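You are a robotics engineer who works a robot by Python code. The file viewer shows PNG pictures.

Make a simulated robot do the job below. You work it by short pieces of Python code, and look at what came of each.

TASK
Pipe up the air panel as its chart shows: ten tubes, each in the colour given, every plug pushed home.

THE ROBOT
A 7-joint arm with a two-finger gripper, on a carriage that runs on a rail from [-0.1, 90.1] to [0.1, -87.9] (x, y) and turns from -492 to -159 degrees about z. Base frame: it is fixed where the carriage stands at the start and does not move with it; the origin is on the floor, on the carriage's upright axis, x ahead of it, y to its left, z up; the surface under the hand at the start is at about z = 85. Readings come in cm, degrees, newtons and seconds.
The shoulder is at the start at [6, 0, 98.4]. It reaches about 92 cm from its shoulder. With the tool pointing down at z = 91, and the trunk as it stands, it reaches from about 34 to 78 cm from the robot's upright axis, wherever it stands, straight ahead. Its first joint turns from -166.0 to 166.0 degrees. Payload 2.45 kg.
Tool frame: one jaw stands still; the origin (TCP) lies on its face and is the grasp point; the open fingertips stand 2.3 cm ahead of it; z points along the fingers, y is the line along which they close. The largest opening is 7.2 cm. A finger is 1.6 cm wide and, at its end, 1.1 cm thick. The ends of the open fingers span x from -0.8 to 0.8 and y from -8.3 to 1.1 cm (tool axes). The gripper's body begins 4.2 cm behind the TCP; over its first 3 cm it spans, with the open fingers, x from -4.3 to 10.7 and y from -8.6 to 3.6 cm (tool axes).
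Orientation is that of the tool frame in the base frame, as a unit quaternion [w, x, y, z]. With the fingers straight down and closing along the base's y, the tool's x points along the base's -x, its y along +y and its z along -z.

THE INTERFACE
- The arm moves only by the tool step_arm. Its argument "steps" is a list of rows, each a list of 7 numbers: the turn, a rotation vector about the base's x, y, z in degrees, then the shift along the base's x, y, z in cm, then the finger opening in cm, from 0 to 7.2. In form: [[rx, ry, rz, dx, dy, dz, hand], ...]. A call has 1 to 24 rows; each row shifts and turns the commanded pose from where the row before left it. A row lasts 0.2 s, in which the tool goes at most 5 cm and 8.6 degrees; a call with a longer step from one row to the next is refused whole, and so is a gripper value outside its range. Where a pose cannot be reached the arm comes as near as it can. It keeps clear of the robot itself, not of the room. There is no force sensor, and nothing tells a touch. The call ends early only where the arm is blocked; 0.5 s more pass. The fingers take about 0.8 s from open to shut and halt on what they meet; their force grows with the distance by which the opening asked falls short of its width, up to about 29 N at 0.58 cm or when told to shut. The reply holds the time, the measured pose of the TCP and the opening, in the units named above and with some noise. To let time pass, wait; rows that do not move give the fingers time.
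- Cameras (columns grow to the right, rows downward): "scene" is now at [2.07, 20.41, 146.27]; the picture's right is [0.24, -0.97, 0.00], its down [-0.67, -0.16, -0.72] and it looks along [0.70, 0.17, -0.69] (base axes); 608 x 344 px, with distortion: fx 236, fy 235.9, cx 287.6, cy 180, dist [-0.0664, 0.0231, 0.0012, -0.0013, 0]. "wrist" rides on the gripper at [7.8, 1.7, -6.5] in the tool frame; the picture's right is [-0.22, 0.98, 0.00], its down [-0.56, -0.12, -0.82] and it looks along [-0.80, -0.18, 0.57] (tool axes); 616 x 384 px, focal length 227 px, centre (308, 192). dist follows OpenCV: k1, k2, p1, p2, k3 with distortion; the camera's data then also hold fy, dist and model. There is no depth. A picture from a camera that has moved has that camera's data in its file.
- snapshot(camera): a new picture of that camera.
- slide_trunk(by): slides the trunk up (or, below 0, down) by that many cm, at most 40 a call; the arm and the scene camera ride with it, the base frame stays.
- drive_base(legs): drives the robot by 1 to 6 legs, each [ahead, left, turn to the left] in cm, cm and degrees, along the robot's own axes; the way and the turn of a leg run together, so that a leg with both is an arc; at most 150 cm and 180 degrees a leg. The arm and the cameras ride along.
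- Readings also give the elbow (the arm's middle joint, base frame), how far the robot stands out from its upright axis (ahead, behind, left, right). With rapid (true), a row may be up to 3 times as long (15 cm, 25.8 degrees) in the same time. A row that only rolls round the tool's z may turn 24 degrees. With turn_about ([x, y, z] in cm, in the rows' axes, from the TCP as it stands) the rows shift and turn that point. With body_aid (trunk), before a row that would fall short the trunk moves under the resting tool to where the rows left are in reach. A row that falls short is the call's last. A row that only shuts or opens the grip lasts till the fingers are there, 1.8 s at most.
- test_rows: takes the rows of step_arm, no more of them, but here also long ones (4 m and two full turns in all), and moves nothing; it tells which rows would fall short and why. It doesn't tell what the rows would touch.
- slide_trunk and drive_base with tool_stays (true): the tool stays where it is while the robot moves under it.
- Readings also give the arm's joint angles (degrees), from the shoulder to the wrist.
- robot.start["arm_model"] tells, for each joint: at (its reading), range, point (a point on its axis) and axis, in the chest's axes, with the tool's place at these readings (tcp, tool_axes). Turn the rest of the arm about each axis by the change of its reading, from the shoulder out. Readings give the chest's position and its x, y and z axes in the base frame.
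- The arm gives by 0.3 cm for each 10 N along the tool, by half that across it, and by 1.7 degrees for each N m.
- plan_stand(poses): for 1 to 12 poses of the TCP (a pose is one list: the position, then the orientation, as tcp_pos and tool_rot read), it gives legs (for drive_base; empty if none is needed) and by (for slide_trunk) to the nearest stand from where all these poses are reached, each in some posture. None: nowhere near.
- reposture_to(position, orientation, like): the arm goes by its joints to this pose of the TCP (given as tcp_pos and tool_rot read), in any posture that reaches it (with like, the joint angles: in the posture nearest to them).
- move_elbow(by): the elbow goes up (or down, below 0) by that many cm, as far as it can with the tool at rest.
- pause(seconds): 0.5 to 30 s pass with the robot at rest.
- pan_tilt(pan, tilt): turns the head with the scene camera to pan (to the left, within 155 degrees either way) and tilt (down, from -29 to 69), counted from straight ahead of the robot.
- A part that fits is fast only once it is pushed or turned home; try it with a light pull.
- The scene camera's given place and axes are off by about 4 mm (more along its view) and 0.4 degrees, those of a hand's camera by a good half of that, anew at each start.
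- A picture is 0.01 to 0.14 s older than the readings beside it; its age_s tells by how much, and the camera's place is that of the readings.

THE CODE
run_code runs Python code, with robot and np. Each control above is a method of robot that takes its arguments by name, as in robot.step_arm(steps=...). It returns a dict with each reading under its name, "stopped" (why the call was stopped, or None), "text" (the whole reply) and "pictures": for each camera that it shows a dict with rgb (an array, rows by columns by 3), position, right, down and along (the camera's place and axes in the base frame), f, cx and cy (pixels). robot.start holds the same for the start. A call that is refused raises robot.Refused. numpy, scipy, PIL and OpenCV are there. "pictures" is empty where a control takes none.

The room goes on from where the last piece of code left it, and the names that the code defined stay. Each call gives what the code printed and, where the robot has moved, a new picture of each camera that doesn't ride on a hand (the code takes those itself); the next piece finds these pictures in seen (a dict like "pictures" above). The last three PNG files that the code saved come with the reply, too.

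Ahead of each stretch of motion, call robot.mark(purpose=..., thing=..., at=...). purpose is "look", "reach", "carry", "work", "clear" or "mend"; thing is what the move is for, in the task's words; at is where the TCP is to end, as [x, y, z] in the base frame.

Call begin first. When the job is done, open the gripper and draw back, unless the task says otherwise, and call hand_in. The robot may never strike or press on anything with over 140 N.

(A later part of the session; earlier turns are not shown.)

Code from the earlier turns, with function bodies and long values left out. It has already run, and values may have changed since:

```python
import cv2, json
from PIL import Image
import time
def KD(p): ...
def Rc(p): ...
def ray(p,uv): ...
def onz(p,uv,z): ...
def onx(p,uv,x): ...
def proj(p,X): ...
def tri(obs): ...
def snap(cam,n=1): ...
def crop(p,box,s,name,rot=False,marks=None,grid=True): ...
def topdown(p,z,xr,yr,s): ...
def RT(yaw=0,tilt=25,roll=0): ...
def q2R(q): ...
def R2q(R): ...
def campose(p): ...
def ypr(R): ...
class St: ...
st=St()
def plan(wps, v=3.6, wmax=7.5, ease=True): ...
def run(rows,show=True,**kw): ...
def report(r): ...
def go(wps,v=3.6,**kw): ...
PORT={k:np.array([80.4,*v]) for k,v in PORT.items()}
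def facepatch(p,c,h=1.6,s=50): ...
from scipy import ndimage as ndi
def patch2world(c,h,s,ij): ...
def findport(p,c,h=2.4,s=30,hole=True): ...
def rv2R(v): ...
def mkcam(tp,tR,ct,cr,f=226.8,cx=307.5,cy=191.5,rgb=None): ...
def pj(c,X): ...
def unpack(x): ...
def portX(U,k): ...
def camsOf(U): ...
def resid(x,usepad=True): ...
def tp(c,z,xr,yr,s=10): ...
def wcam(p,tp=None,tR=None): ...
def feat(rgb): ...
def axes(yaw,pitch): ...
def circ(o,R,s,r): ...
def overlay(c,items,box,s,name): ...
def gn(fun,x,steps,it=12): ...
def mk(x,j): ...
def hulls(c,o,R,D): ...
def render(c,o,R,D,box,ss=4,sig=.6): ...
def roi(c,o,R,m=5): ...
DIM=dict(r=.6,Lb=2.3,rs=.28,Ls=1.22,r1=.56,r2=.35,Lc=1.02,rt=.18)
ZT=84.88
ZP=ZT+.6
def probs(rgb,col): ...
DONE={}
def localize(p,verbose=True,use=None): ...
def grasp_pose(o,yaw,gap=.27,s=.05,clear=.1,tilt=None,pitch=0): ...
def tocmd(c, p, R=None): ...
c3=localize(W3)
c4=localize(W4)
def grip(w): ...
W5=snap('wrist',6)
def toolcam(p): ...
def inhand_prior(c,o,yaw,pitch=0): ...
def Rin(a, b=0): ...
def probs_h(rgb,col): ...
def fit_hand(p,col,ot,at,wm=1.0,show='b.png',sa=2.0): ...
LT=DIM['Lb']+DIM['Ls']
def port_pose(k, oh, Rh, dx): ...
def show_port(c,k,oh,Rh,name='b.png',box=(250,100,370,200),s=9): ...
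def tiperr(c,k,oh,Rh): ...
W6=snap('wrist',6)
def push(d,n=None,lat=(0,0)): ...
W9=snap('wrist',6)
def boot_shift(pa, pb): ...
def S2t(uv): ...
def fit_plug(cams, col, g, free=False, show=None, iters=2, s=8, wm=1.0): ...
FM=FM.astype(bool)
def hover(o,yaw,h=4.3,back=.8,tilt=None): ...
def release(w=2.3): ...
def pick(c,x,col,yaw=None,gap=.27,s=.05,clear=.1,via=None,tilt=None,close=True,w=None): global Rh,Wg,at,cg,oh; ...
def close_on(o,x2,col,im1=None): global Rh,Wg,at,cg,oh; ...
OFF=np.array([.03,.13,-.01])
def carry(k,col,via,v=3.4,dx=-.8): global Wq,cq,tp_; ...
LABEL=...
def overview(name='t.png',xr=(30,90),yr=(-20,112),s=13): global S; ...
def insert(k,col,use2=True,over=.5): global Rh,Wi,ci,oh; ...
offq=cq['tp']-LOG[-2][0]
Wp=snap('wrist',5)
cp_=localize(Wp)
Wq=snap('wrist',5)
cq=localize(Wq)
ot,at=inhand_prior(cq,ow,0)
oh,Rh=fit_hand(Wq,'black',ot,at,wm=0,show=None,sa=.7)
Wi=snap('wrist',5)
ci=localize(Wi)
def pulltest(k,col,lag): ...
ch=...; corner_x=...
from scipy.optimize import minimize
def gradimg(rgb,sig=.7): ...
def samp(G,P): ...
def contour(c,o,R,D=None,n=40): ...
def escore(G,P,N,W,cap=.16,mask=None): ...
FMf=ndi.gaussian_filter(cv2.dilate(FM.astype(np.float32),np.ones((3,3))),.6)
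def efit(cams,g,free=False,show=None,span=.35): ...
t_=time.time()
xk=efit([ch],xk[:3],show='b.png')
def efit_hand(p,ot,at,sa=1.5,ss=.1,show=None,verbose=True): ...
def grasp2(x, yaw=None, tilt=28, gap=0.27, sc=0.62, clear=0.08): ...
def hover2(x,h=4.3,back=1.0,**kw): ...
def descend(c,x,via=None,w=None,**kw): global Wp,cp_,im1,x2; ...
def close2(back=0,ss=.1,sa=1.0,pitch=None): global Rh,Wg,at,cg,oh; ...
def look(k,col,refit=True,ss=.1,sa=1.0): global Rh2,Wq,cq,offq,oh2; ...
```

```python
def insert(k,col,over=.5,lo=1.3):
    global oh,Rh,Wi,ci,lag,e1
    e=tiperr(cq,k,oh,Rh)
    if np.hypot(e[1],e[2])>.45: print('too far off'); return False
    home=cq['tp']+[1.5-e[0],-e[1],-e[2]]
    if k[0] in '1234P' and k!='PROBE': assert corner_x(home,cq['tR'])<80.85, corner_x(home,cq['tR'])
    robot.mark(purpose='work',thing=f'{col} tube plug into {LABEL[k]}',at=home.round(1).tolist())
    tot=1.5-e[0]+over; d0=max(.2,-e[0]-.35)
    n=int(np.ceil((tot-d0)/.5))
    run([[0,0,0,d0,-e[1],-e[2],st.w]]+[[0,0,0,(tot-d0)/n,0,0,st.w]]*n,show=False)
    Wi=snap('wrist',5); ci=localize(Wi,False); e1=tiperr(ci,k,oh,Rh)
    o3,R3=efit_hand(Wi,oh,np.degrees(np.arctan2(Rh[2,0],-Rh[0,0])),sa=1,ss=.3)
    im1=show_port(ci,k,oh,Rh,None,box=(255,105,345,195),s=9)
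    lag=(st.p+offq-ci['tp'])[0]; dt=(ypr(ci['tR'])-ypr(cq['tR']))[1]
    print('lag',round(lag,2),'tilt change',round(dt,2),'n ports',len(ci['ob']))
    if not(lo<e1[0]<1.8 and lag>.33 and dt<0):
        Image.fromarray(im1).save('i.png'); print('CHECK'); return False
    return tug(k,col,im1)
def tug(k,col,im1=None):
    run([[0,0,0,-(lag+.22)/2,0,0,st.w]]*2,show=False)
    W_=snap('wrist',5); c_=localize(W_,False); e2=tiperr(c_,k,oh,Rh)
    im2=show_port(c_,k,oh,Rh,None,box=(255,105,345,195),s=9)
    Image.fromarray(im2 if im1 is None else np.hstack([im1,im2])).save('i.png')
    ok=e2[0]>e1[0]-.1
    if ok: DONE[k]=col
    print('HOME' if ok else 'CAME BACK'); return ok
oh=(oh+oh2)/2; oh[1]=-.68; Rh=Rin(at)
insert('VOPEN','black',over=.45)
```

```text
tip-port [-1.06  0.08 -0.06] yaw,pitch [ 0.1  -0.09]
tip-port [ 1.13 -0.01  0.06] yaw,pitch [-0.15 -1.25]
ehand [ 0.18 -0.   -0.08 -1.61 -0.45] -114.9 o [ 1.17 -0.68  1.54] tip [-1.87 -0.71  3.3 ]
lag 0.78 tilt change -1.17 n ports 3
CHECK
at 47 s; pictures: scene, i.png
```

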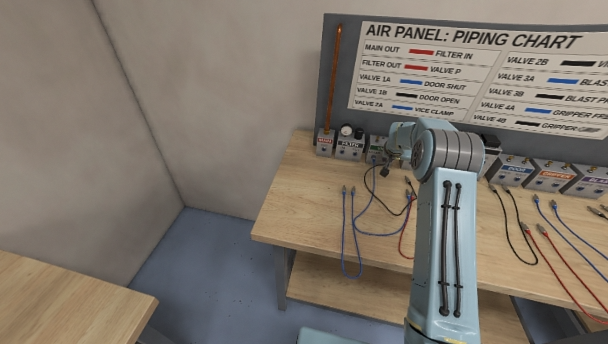

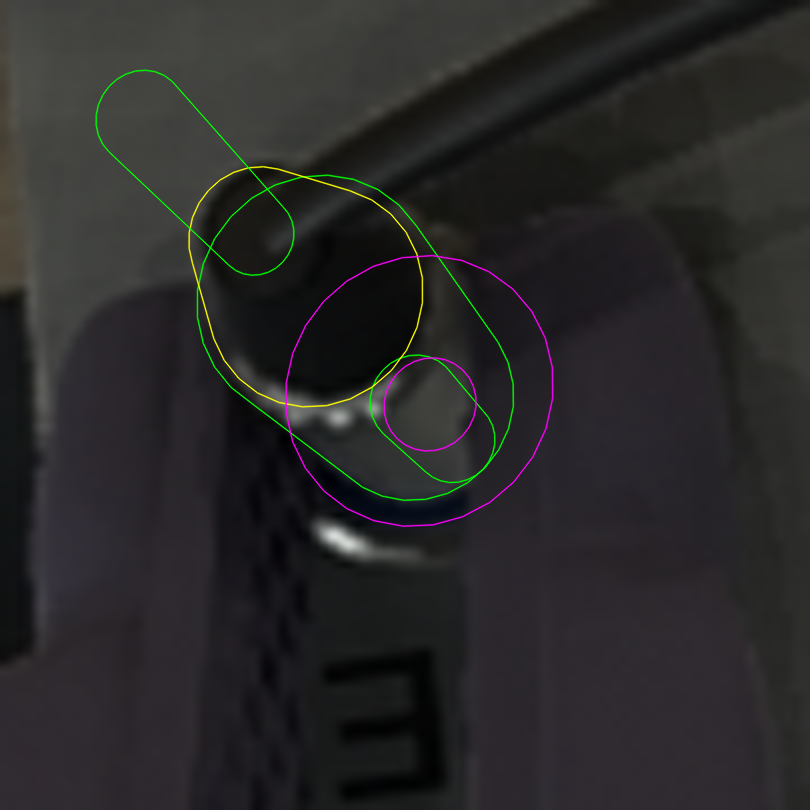

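```python
print('pad corner',ci['tp']+ci['tR']@[-.8,0,2.3])
if tug('VOPEN','black'):
    g=[65.7,61.9,5]
    hp,hR=hover2(g,h=5,back=1.5)
    w=release()
    robot.mark(purpose='reach',thing='blue tube plug (for VALVE 2A)',at=[65.5,62.8,87.4])
    go(w+[([70,66,95],RT(2,29),None),(hp-OFF,hR,None)])
    Wh=snap('wrist',6); ch=localize(Wh)
    crop(Wh,(0,0,616,260),3,'a.png')
    def depth_check(c,ks,name='d.png'):
        ims=[]
        for k in ks:
            o0=PORT[k]+[1.5-LT,0,0]; G=gradimg(c['rgb'],.8)
            ds=np.arange(-.6,.3,.02); sc=[escore(G,*contour(c,o0+[d,0,0],np.eye(3)),mask=FMf) for d in ds]
            print(k,'depth vs home',round(ds[int(np.argmax(sc))],2))
            m=pj(c,o0+[.8,0,0])[0].astype(int); x0_=int(np.clip(m[0]-40,0,536)); y0_=int(np.clip(m[1]-30,0,324))
            ims.append(overlay(c,[(o0,np.eye(3))],(x0_,y0_,x0_+80,y0_+60),7,None))
        Image.fromarray(np.vstack([np.hstack((ims+[ims[0]*0]*3)[i:i+3]) for i in range(0,len(ims),3)])).save(name)
    depth_check(ch,['CLAMP','VOPEN','2B'])
    crop(Wh,(220,20,380,150),9,'b.png')
```

```text
pad corner [80.73 70.31 89.26]
tip-port [ 1.13 -0.03  0.06] yaw,pitch [ 0.24 -0.12]
HOME
t 49.8 cmd [63.95 62.54 92.35] [ 5. 28.  0.] | read-cmd [-0.24 -0.    0.09] cam-cmd [-0.07  0.15  0.07] [-0.05 -0.11 -0.19] w 2.23
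loc ['FIN', 'FOUT', 'P', '4B', 'DOPEN'] d [ 0.05 -0.01 -0.08  0.01  0.02 -0.09] res [ 0.   0.  -0.2 -0.1  0.5  0.  -0.1 -0.   0.  -0. ] | act-cmd [-0.03  0.14 -0.02] [-0.14 -0.12 -0.18]
CLAMP depth vs home -0.24
VOPEN depth vs home -0.26
2B depth vs home -0.24
at 50 s; pictures: scene, a.png, d.png, b.png
```

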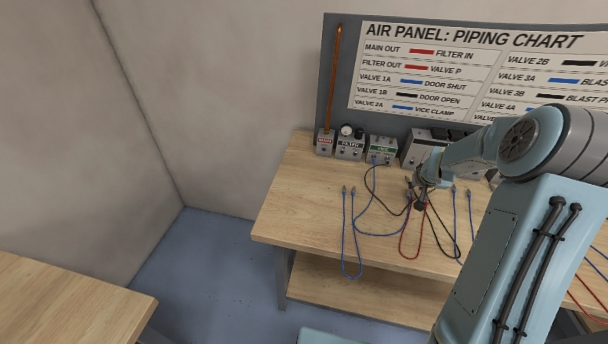

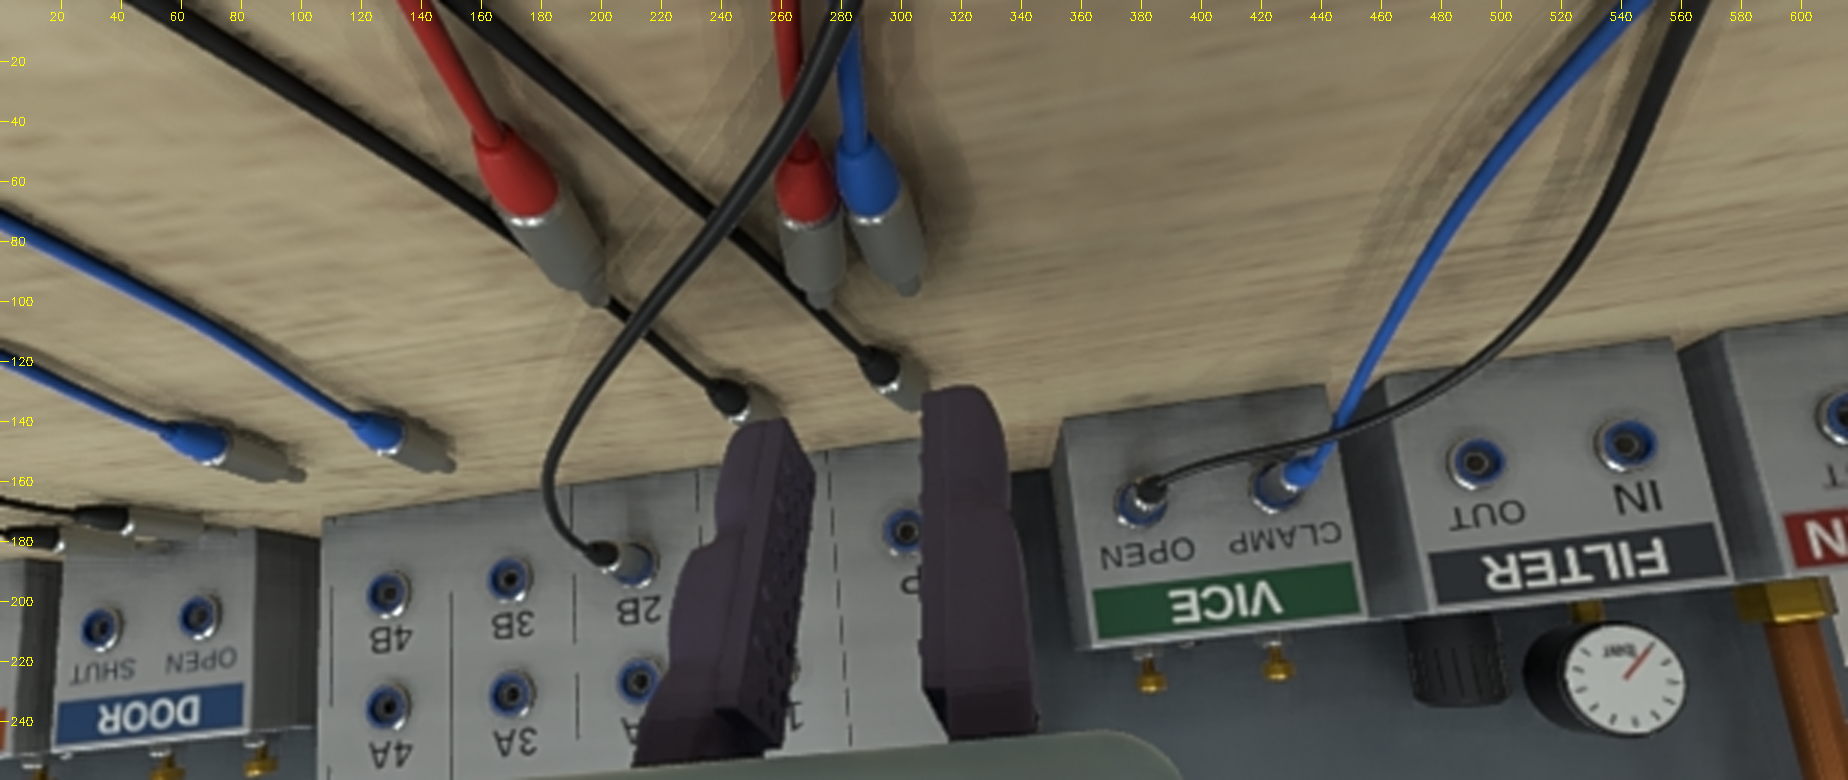

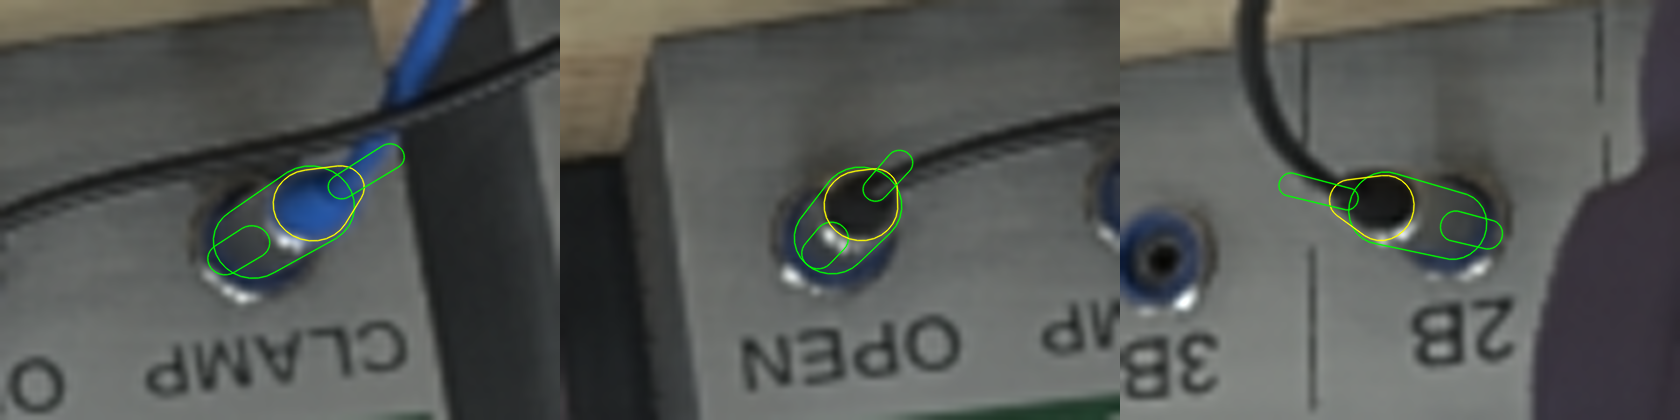

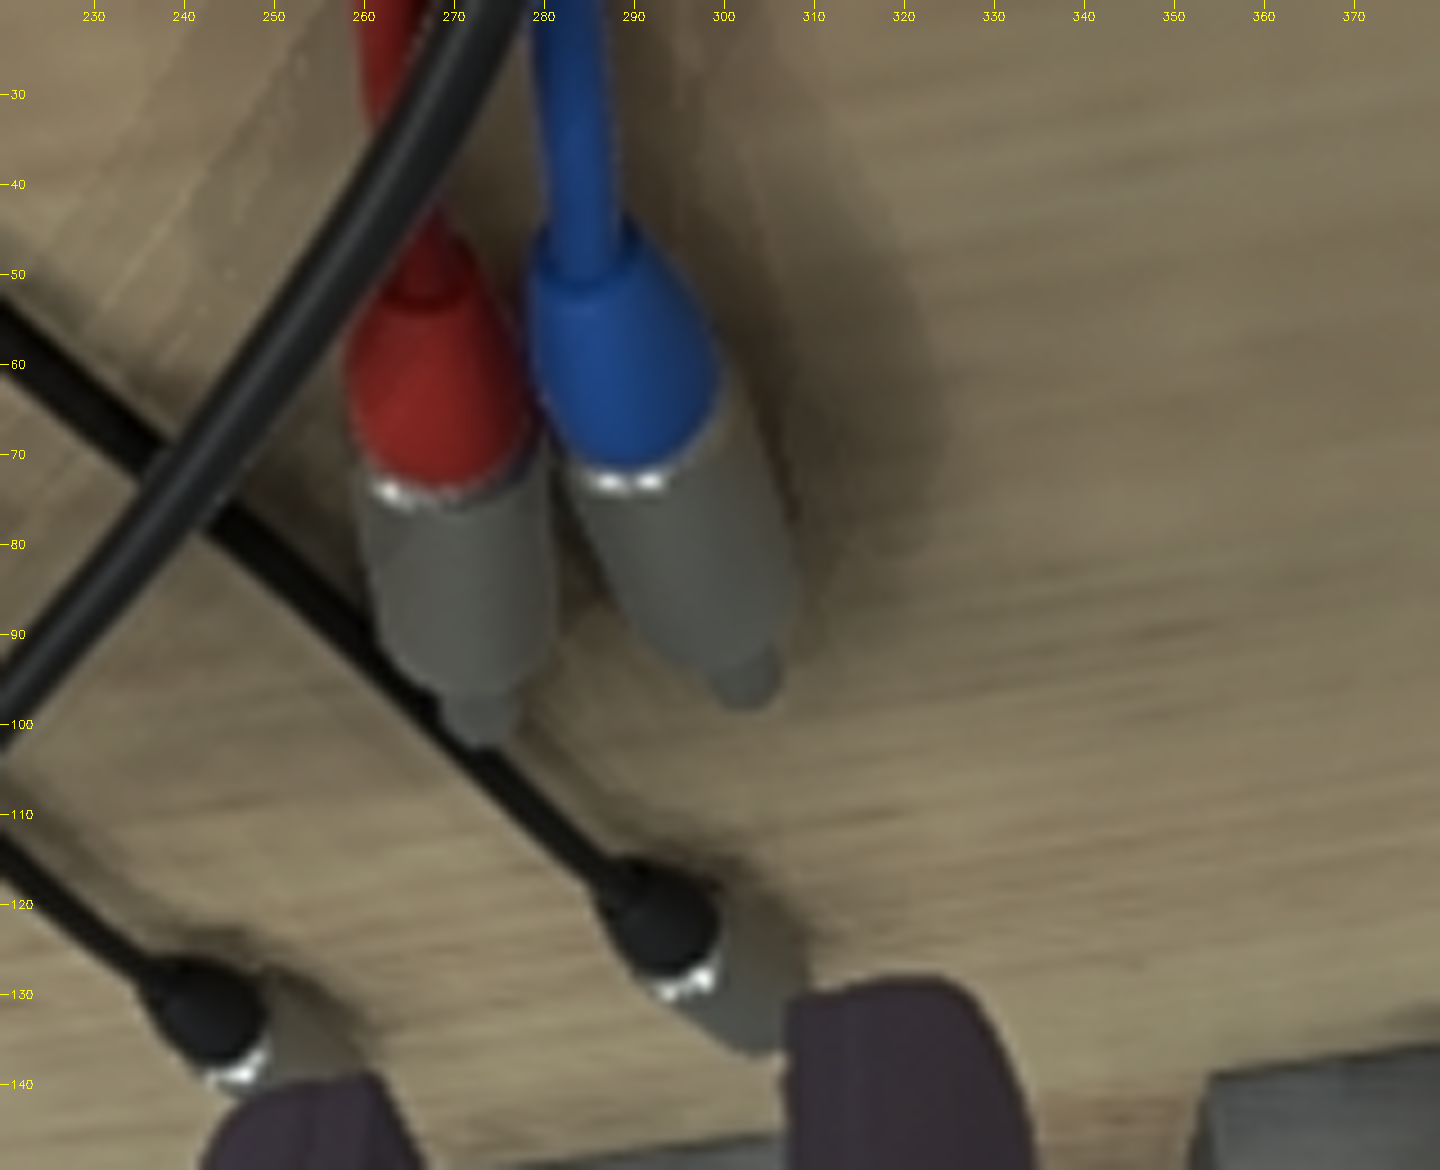

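```python
xb=efit([ch],[*onz(ch,(289,62),ZP)[:2],5]); xr=efit([ch],[*onz(ch,(268,64),ZP)[:2],-12]); xr2=efit([ch],[*onz(ch,(173,63),ZP)[:2],-17])
overlay(ch,[(np.array([x[0],x[1],x[3]]),axes(x[2],0)) for x in (xb,xr,xr2)],(140,20,330,140),8,'b.png')
Wh5,ch5=Wh,ch
im=topdown(ch,ZP,(62,78),(52,68),60)
Image.fromarray(im).save('a.png')
for uv in [(262,91),(275,103),(285,115)]: print(onz(ch,uv,ZT+.2))
```

```text
efit [65.21 62.09  3.85 85.48  0.  ] -207.9
efit [ 65.15  60.9  -11.77  85.48   0.  ] -217.4
efit [ 63.74  56.27 -12.92  85.48   0.  ] -253.2
[68.13 59.59 85.08]
[69.93 60.05 85.08]
[72.1  60.38 85.08]
at 50 s; pictures: b.png, a.png
```

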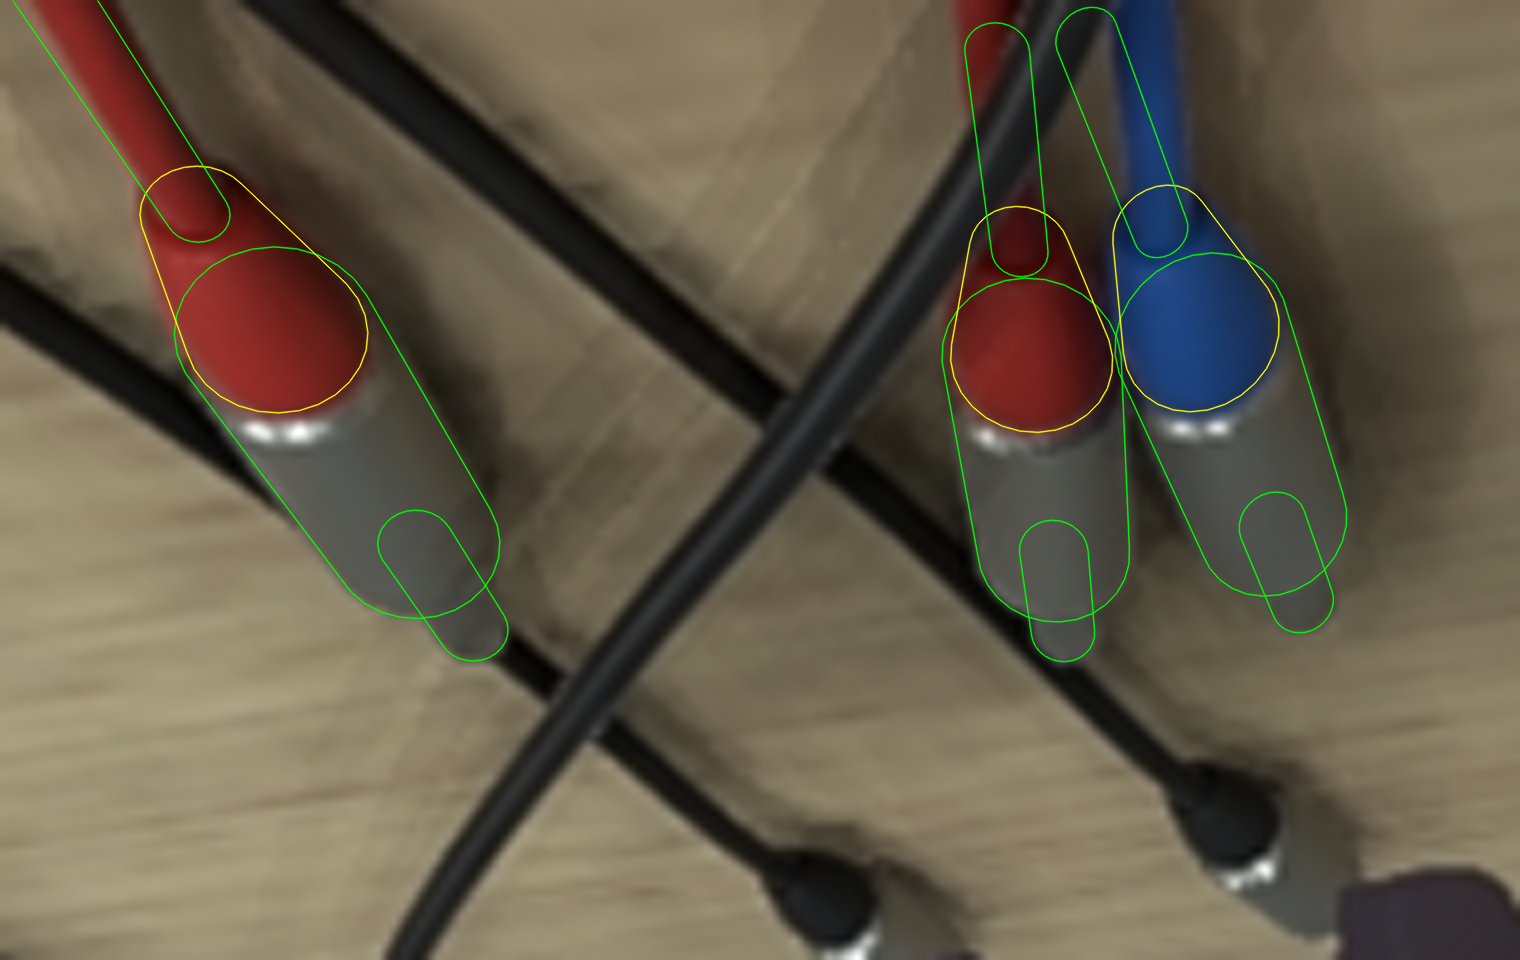

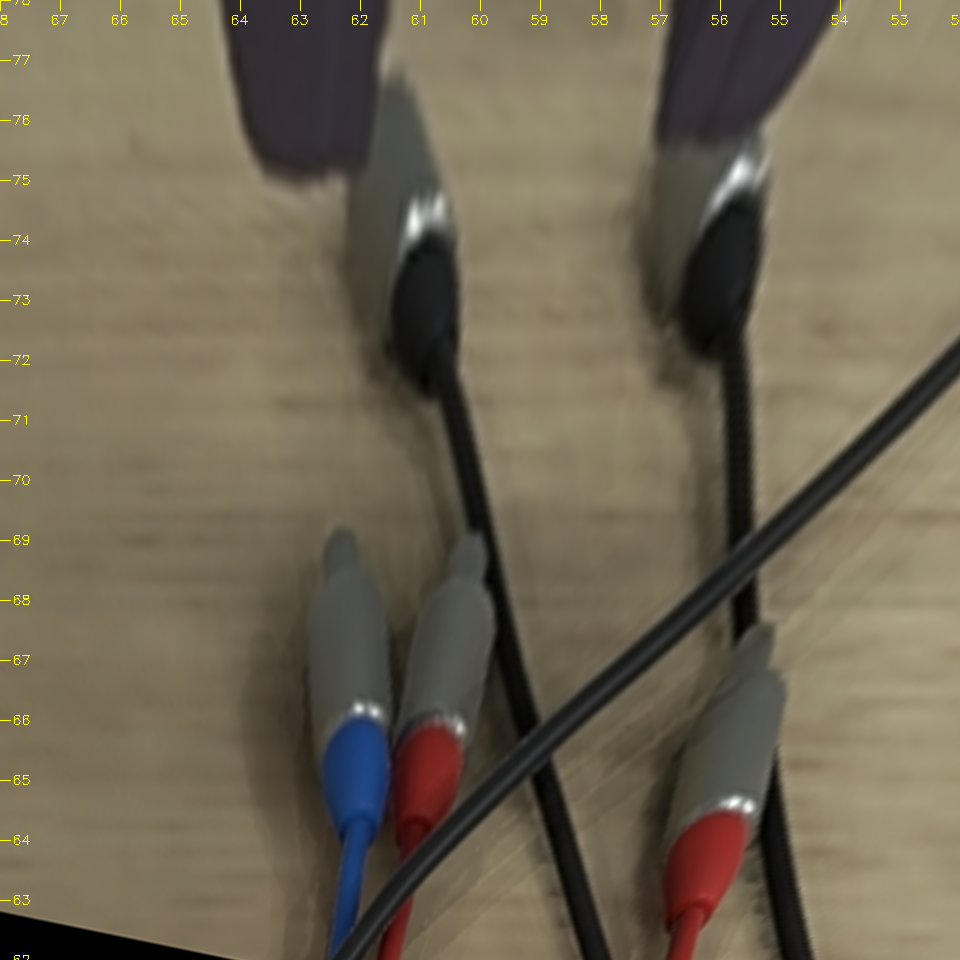

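```python
def stem_pose(x,tilt=28,gap=.2,scorner=2.97,clear=.1):
    t=np.radians(tilt); A=axes(x[2],0)
    p=np.array([x[0],x[1],0])+A[:,0]*(scorner-(2.3*np.sin(t)-.75*np.cos(t)))+A[:,1]*(.33+gap); p[2]=ZT+clear+2.3*np.cos(t)+.75*np.sin(t)
    return p,RT(x[2],tilt)
gp,gR=stem_pose(xb); cp,cR=tocmd(ch,gp,gR); print(gp)
robot.mark(purpose='mend',thing='blue tube plug lying against a red one',at=gp.round(1).tolist())
go([(cp+[0,0,2.2],cR,1.0),(cp,cR,1.0)],v=1.8)
Wp=snap('wrist',5); cp_=localize(Wp)
xb2=efit([ch,cp_],xb,span=.15); xr_=efit([cp_],xr,span=.15)
overlay(cp_,[(np.array([x[0],x[1],x[3]]),axes(x[2],0)) for x in (xb,xr)],(200,60,350,185),8,'b.png');
```

```text
[67.72 62.79 87.36]
t 51.3 cmd [67.75 62.65 87.38] [ 3.99 28.12  0.18] | read-cmd [-0.11  0.11 -0.02] cam-cmd [0.05 0.17 0.19] [ 0.21  0.21 -0.13] w 1.05
loc ['FIN', 'FOUT', 'P', '3B'] d [-0.04  0.02 -0.22 -0.07  0.01 -0.1 ] res [-0.1 -0.   0.  -0.   0.7  0.  -0.2  0. ] | act-cmd [ 0.01  0.19 -0.04] [ 0.1   0.19 -0.2 ]
efit [65.11 62.06  3.83 85.48  0.  ] -468.8
efit [ 64.99  60.87 -10.29  85.48   0.  ] -285.6
at 51 s; pictures: scene, b.png
```

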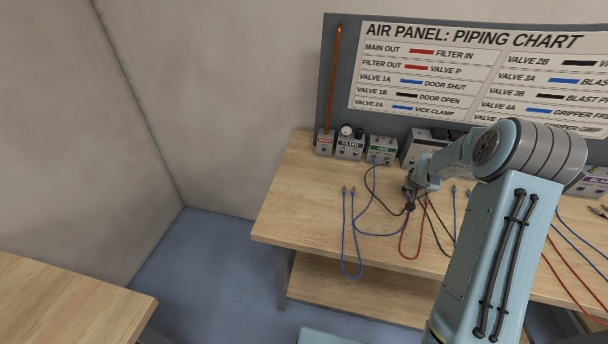

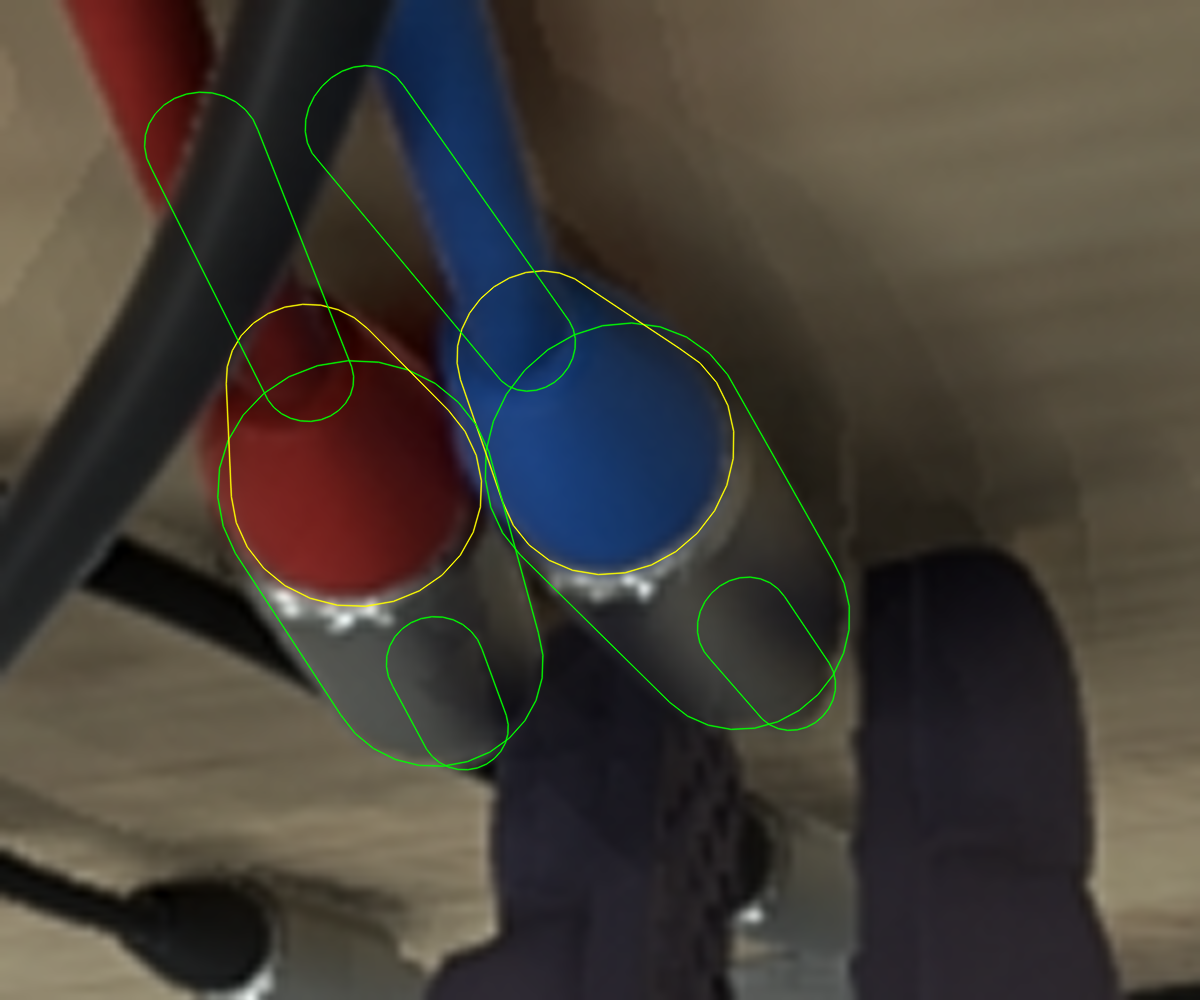

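```python
grip(0)
robot.mark(purpose='mend',thing='blue tube plug, drawn clear of the red one',at=(gp+[1.0,2.4,0]).round(1).tolist())
go([(st.p+[1.0,2.4,.03],None,None)],v=1.5)
run([[0,0,0,0,0,0,2.1]])
Wp=snap('wrist',5); cp_=localize(Wp)
xb3=efit([cp_],[xb2[0]+1,xb2[1]+2.6,4],span=.25)
overlay(cp_,[(np.array([x[0],x[1],x[3]]),axes(x[2],0)) for x in (xb3,xr)],(130,40,350,185),7,'b.png');
```

```text
t 52.5 cmd [67.75 62.65 87.38] [ 3.99 28.12  0.18] | read-cmd [-0.12  0.12 -0.02] cam-cmd [0.04 0.18 0.18] [ 0.2   0.22 -0.13] w 0.6
t 53.5 cmd [68.75 65.05 87.41] [ 3.99 28.12  0.18] | read-cmd [-0.18  0.21 -0.01] cam-cmd [-0.16  0.12  0.05] [ 0.12  0.09 -0.15] w 0.6
t 54.1 cmd [68.75 65.05 87.41] [ 3.99 28.12  0.18] | read-cmd [-0.18  0.23 -0.01] cam-cmd [-0.15  0.13  0.05] [ 0.12  0.11 -0.14] w 2.06
loc ['FIN', 'FOUT', 'P', '3B'] d [ 0.17  0.09 -0.11  0.    0.02 -0.05] res [-0.1 -0.1  0.1  0.1  0.2  0.  -0.1 -0.1] | act-cmd [ 0.02  0.23 -0.06] [ 0.07  0.09 -0.13]

Python died in this piece (out of memory, or a crash in a library). The names are as they were before it; the robot is as its last call left it.
at 54 s; pictures: scene
```

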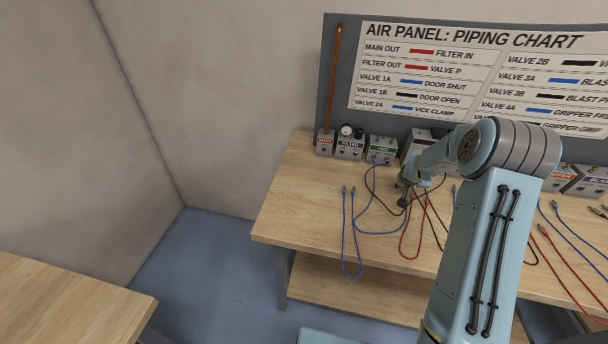

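```python
print(st.p,st.w)
st.p=st.p+np.array([1.0,2.4,.03]); st.w=2.1; print(st.p)
def efit(cams,g,free=False,show=None,span=.35,lim=1.2):
    x=np.array(list(g)+[ZP,0][len(g)-3:],float); n=5 if free else 3; x0=x.copy()
    B=np.array([lim,lim,25,.9,15])[:n]
    def pose(v):
        w=np.r_[v,x[len(v):]]; return np.array([w[0],w[1],w[3]]),axes(w[2],w[4])
    l0=[len(contour(c,*pose(x))[0]) for c in cams]
    for sig,sp in ((1.8,span),(.8,.08)):
        Gs=[gradimg(c['rgb'],sig)*(sig/.8) for c in cams]
        def f(v):
            if np.any(np.abs(v-x0[:n])>B): return 1e3
            s=0
            for G,c,l in zip(Gs,cams,l0):
                P,N,W=contour(c,*pose(v)); s+=escore(G,P,N,W,mask=FMf if 'tp' in c else None)*l/len(P)
            return -s+(.5*((v[3]-ZP)/.2)**2+.5*(v[4]/3)**2 if len(v)>3 else 0)
        stp=np.array([sp,sp*.6,sp*15,sp*.4,sp*8])[:n]
        s=minimize(f,x[:n],method='Nelder-Mead',options=dict(initial_simplex=np.vstack([x[:n],x[:n]+np.diag(stp)]),xatol=.005,fatol=.01,maxfev=400)); x[:n]=s.x
    print('efit',x,round(s.fun,1))
    if show:
        ims=[]
        for c in cams:
            m=pj(c,pose(x)[0]+pose(x)[1][:,0])[0].astype(int); x0_=int(np.clip(m[0]-60,0,496)); y0_=int(np.clip(m[1]-55,0,270))
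            ims.append(overlay(c,[pose(x)],(x0_,y0_,x0_+120,y0_+110),7,None))
        Image.fromarray(np.hstack(ims)).save(show)
    return x
Wp=snap('wrist',5); cp_=localize(Wp)
crop(Wp,(0,0,616,260),3,'a.png')
```

```text
[67.75 62.65 87.38] 1.0
[68.75 65.05 87.41]
loc ['FIN', 'FOUT', 'P', '3B'] d [ 0.17  0.09 -0.11  0.    0.02 -0.04] res [-0.1 -0.1  0.   0.1  0.2  0.  -0.1 -0.1] | act-cmd [ 0.02  0.22 -0.06] [ 0.08  0.09 -0.13]
at 54 s; pictures: a.png
```

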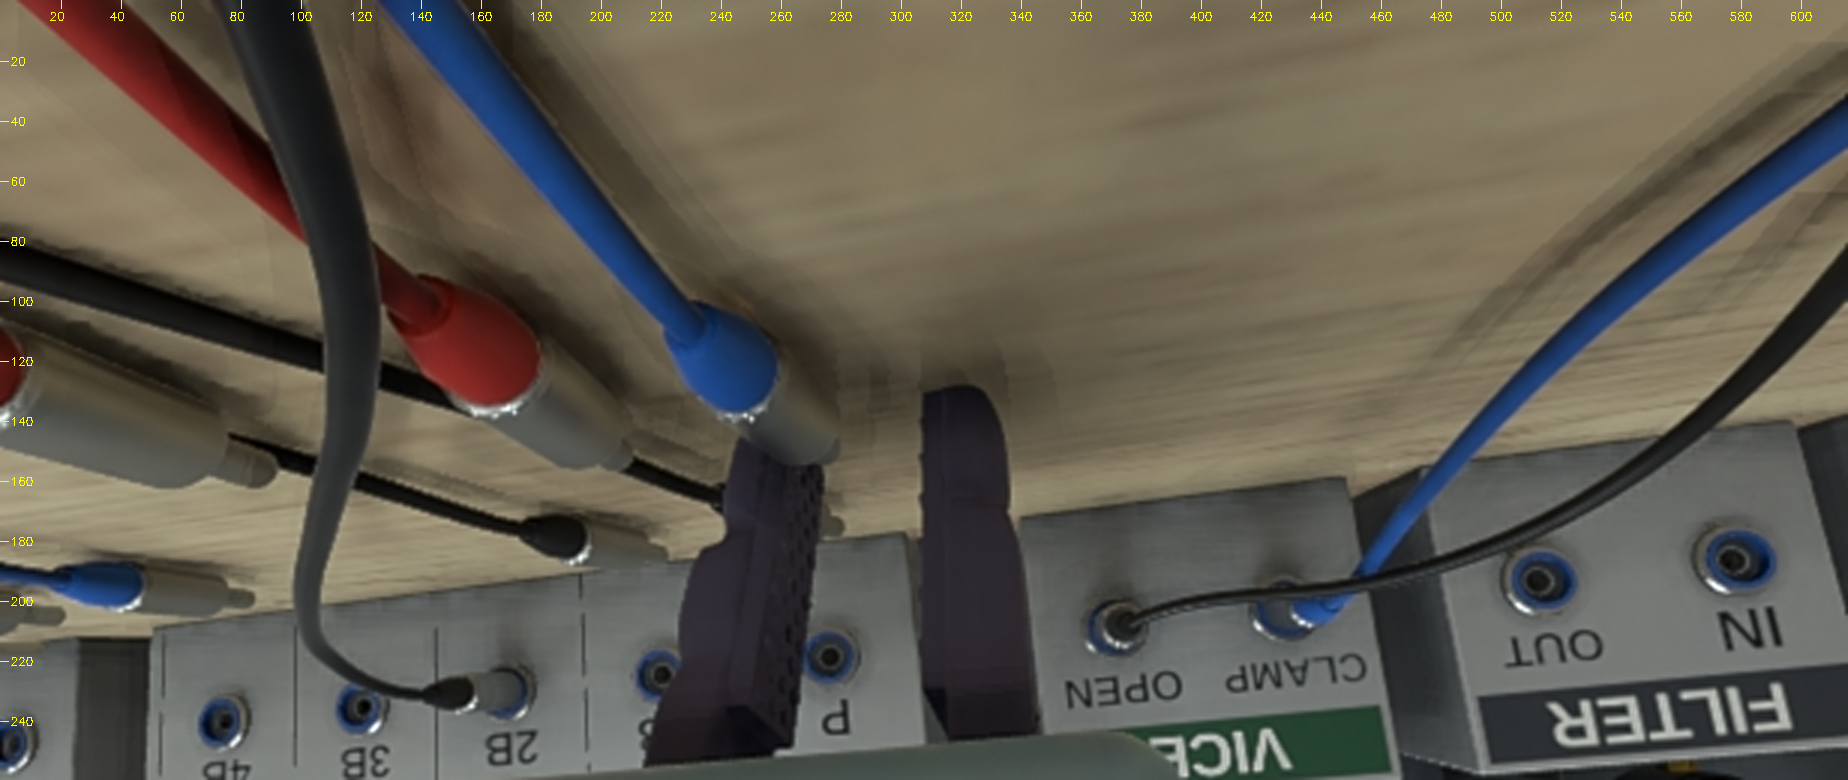

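```python
xb3=efit([cp_],[*onz(cp_,(243,122),ZP)[:2],5],span=.25)
xr3=efit([cp_],[*onz(cp_,(161,118),ZP)[:2],-11],span=.25)
overlay(cp_,[(np.array([x[0],x[1],x[3]]),axes(x[2],0)) for x in (xb3,xr3)],(120,80,350,185),8,'b.png')
for s_ in (0,2.3,3.5):
    X=np.array([xb3[0],xb3[1],ZP])+axes(xb3[2],0)[:,0]*s_; print(s_,X,cp_['tR'].T@(X-cp_['tp']))
overview(xr=(35,85),yr=(45,95),s=24)
```

```text
efit [66.29 63.27  2.34 85.48  0.  ] -267.5
efit [65.09 60.92 -9.84 85.48  0.  ] -345.2
0 [66.29 63.27 85.48] [ 3.18 -1.82  0.42]
2.3 [68.59 63.36 85.48] [ 1.15 -1.89  1.5 ]
3.5 [69.79 63.41 85.48] [ 0.1  -1.93  2.07]
at 54 s; pictures: b.png, t.png
```

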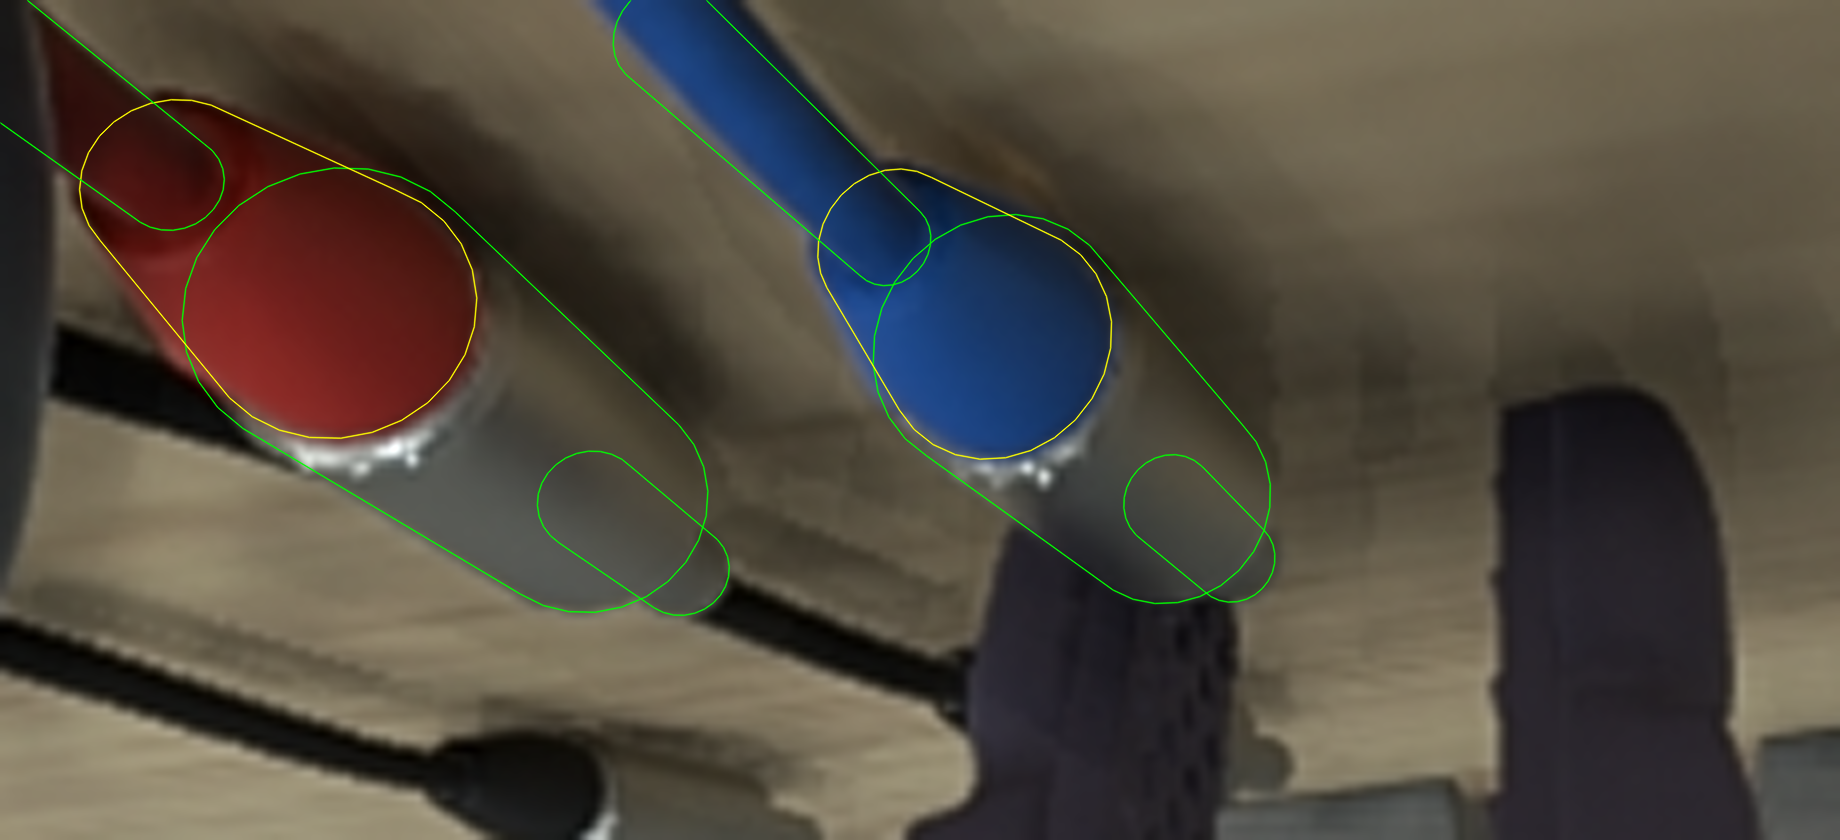

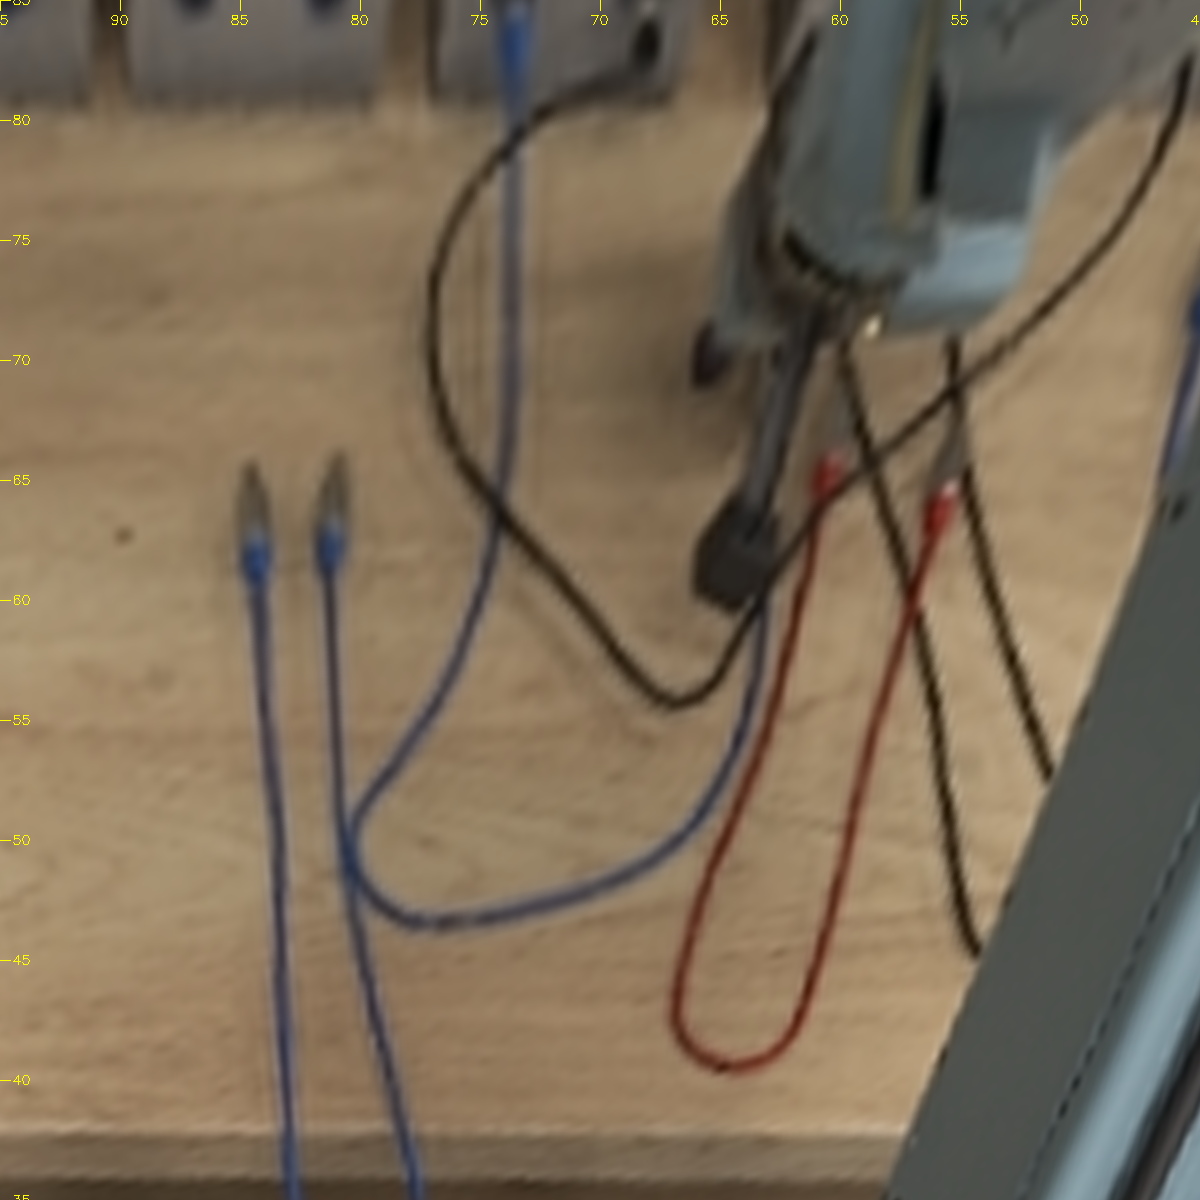

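```python
Pf=np.array([-.36,-2.1,2.3]); A=axes(xb3[2],0); o3=np.array([xb3[0],xb3[1],ZP])
def padpose(s_,lat,dyaw,shift):
    R=RT(xb3[2]+dyaw,28); X=o3+A[:,0]*s_+A[:,1]*(lat+shift); X[2]=ZP+.06
    return tocmd(cp_,X-R@Pf,R)
print(cp_['tp']+cp_['tR']@Pf)
wp=[padpose(3.8,-.2,27,1.0),padpose(2.9,-.3,26,1.0),padpose(2.0,-.66,10,1.2),padpose(1.25,-.66,1,1.2)]
for p,R in wp: print(p,ypr(R))
robot.mark(purpose='mend',thing='blue tube plug, pads slid onto its body',at=wp[-1][0].round(1).tolist())
rows=plan([(wp[0][0],wp[0][1],None)],v=.8,wmax=7.5); run(rows,show=False)
Wp=snap('wrist',3); c_=localize(Wp,False)
xb4=efit([c_],[xb3[0],xb3[1]+1,4],span=.25)
overlay(c_,[(np.array([x[0],x[1],x[3]]),axes(x[2],0)) for x in (xb4,xr3)],(170,70,400,185),8,'b.png');
```

```text
[70.31 63.28 85.49]
[67.8  65.15 87.46] [29.25 27.98  0.16]
[66.92 65.05 87.46] [28.25 27.97  0.16]
[66.44 65.42 87.46] [12.25 27.93  0.15]
[65.99 65.65 87.46] [ 3.25 27.91  0.13]
efit [66.31 63.79  6.52 85.48  0.  ] -231.1
at 56 s; pictures: scene, b.png
```

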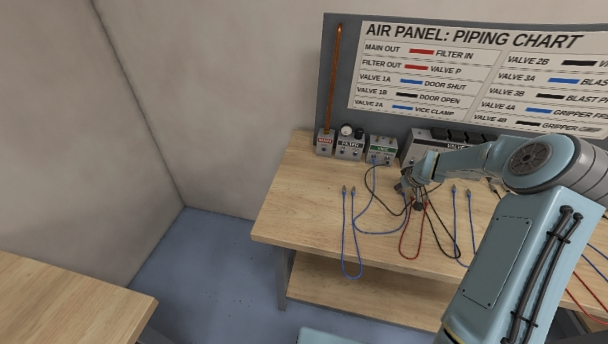

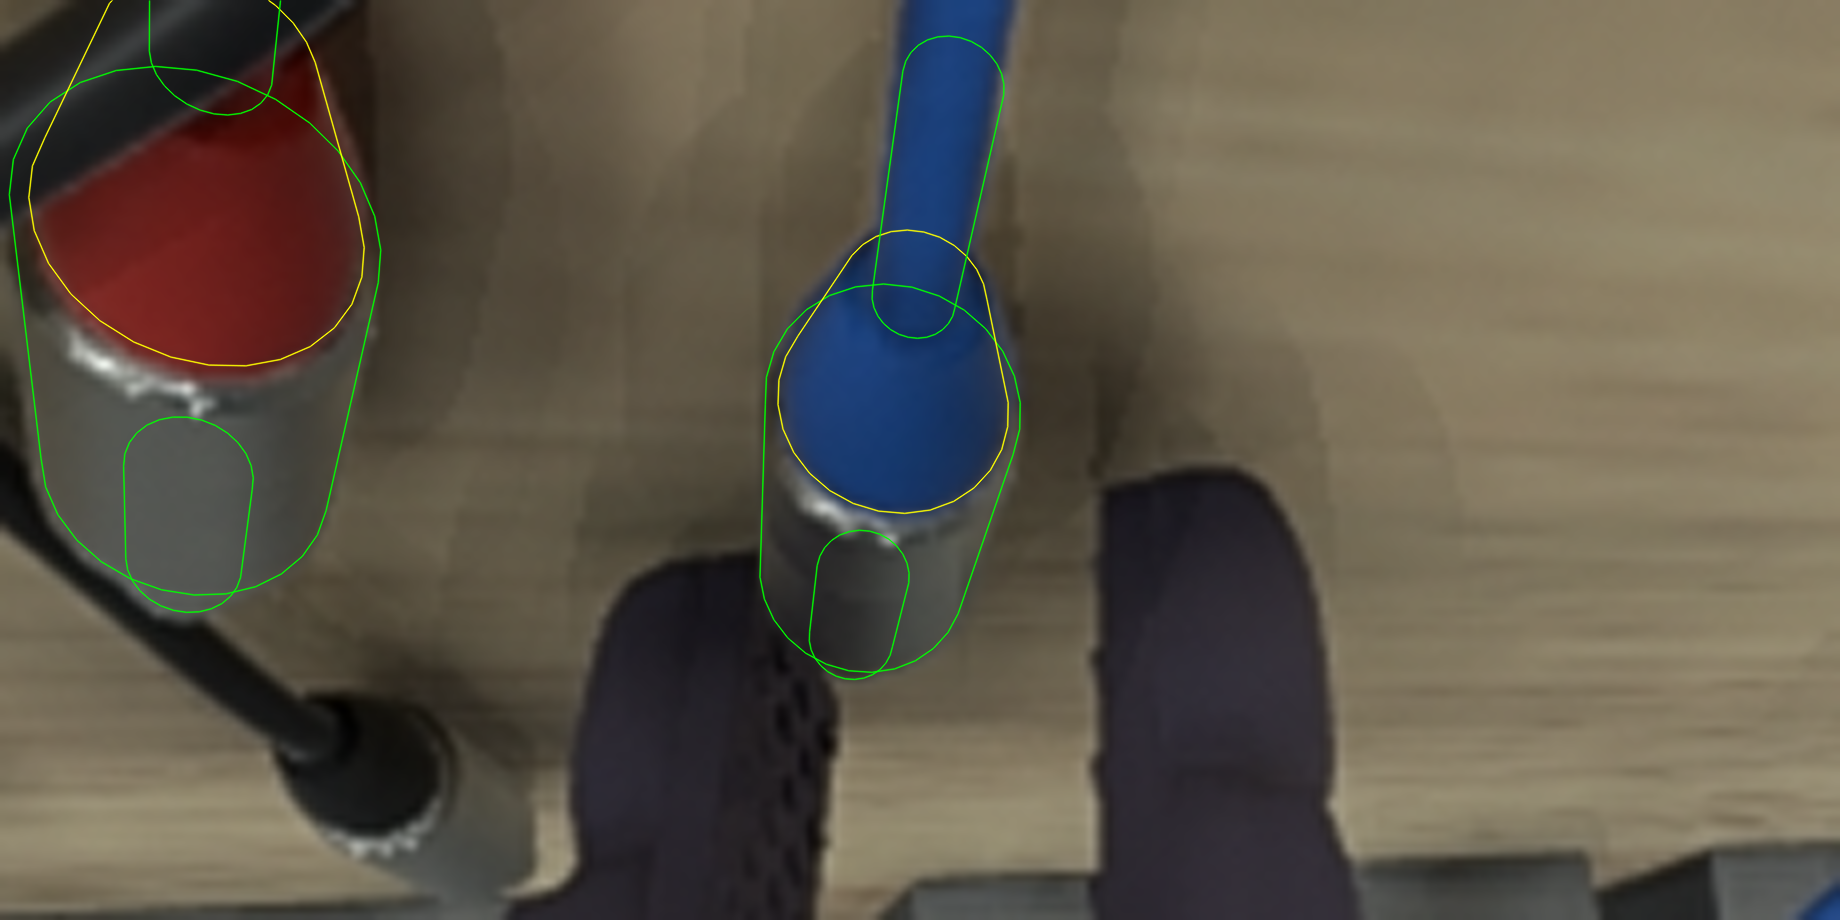

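```python
cp_=c_; xb3=xb4; A=axes(xb3[2],0); o3=np.array([xb3[0],xb3[1],ZP])
wp=[padpose(3.5,-.3,30,0),padpose(2.9,-.32,29,0),padpose(2.0,-.66,12,.15),padpose(1.25,-.7,1,.2)]
rows=plan([(p,R,None) for p,R in wp],v=.55,wmax=6); print(len(rows)); run(rows,show=False)
Wp=snap('wrist',5); cp_=localize(Wp,False)
x2=efit([cp_],[xb3[0],xb3[1]+.2,7],span=.25)
o=np.array([x2[0],x2[1],x2[3]]); print(cp_['tR'].T@(o-cp_['tp']),cp_['tp'],ypr(cp_['tR']))
im1=overlay(cp_,[(o,axes(x2[2],x2[4]))],(235,85,345,185),8,'g.png')
```

```text
9
efit [66.1  63.8   8.12 85.48  0.  ] -174.7
[ 1.02 -1.5   1.69] [66.02 65.3  87.45] [ 7.6  27.87  0.17]
at 58 s; pictures: scene, g.png
```

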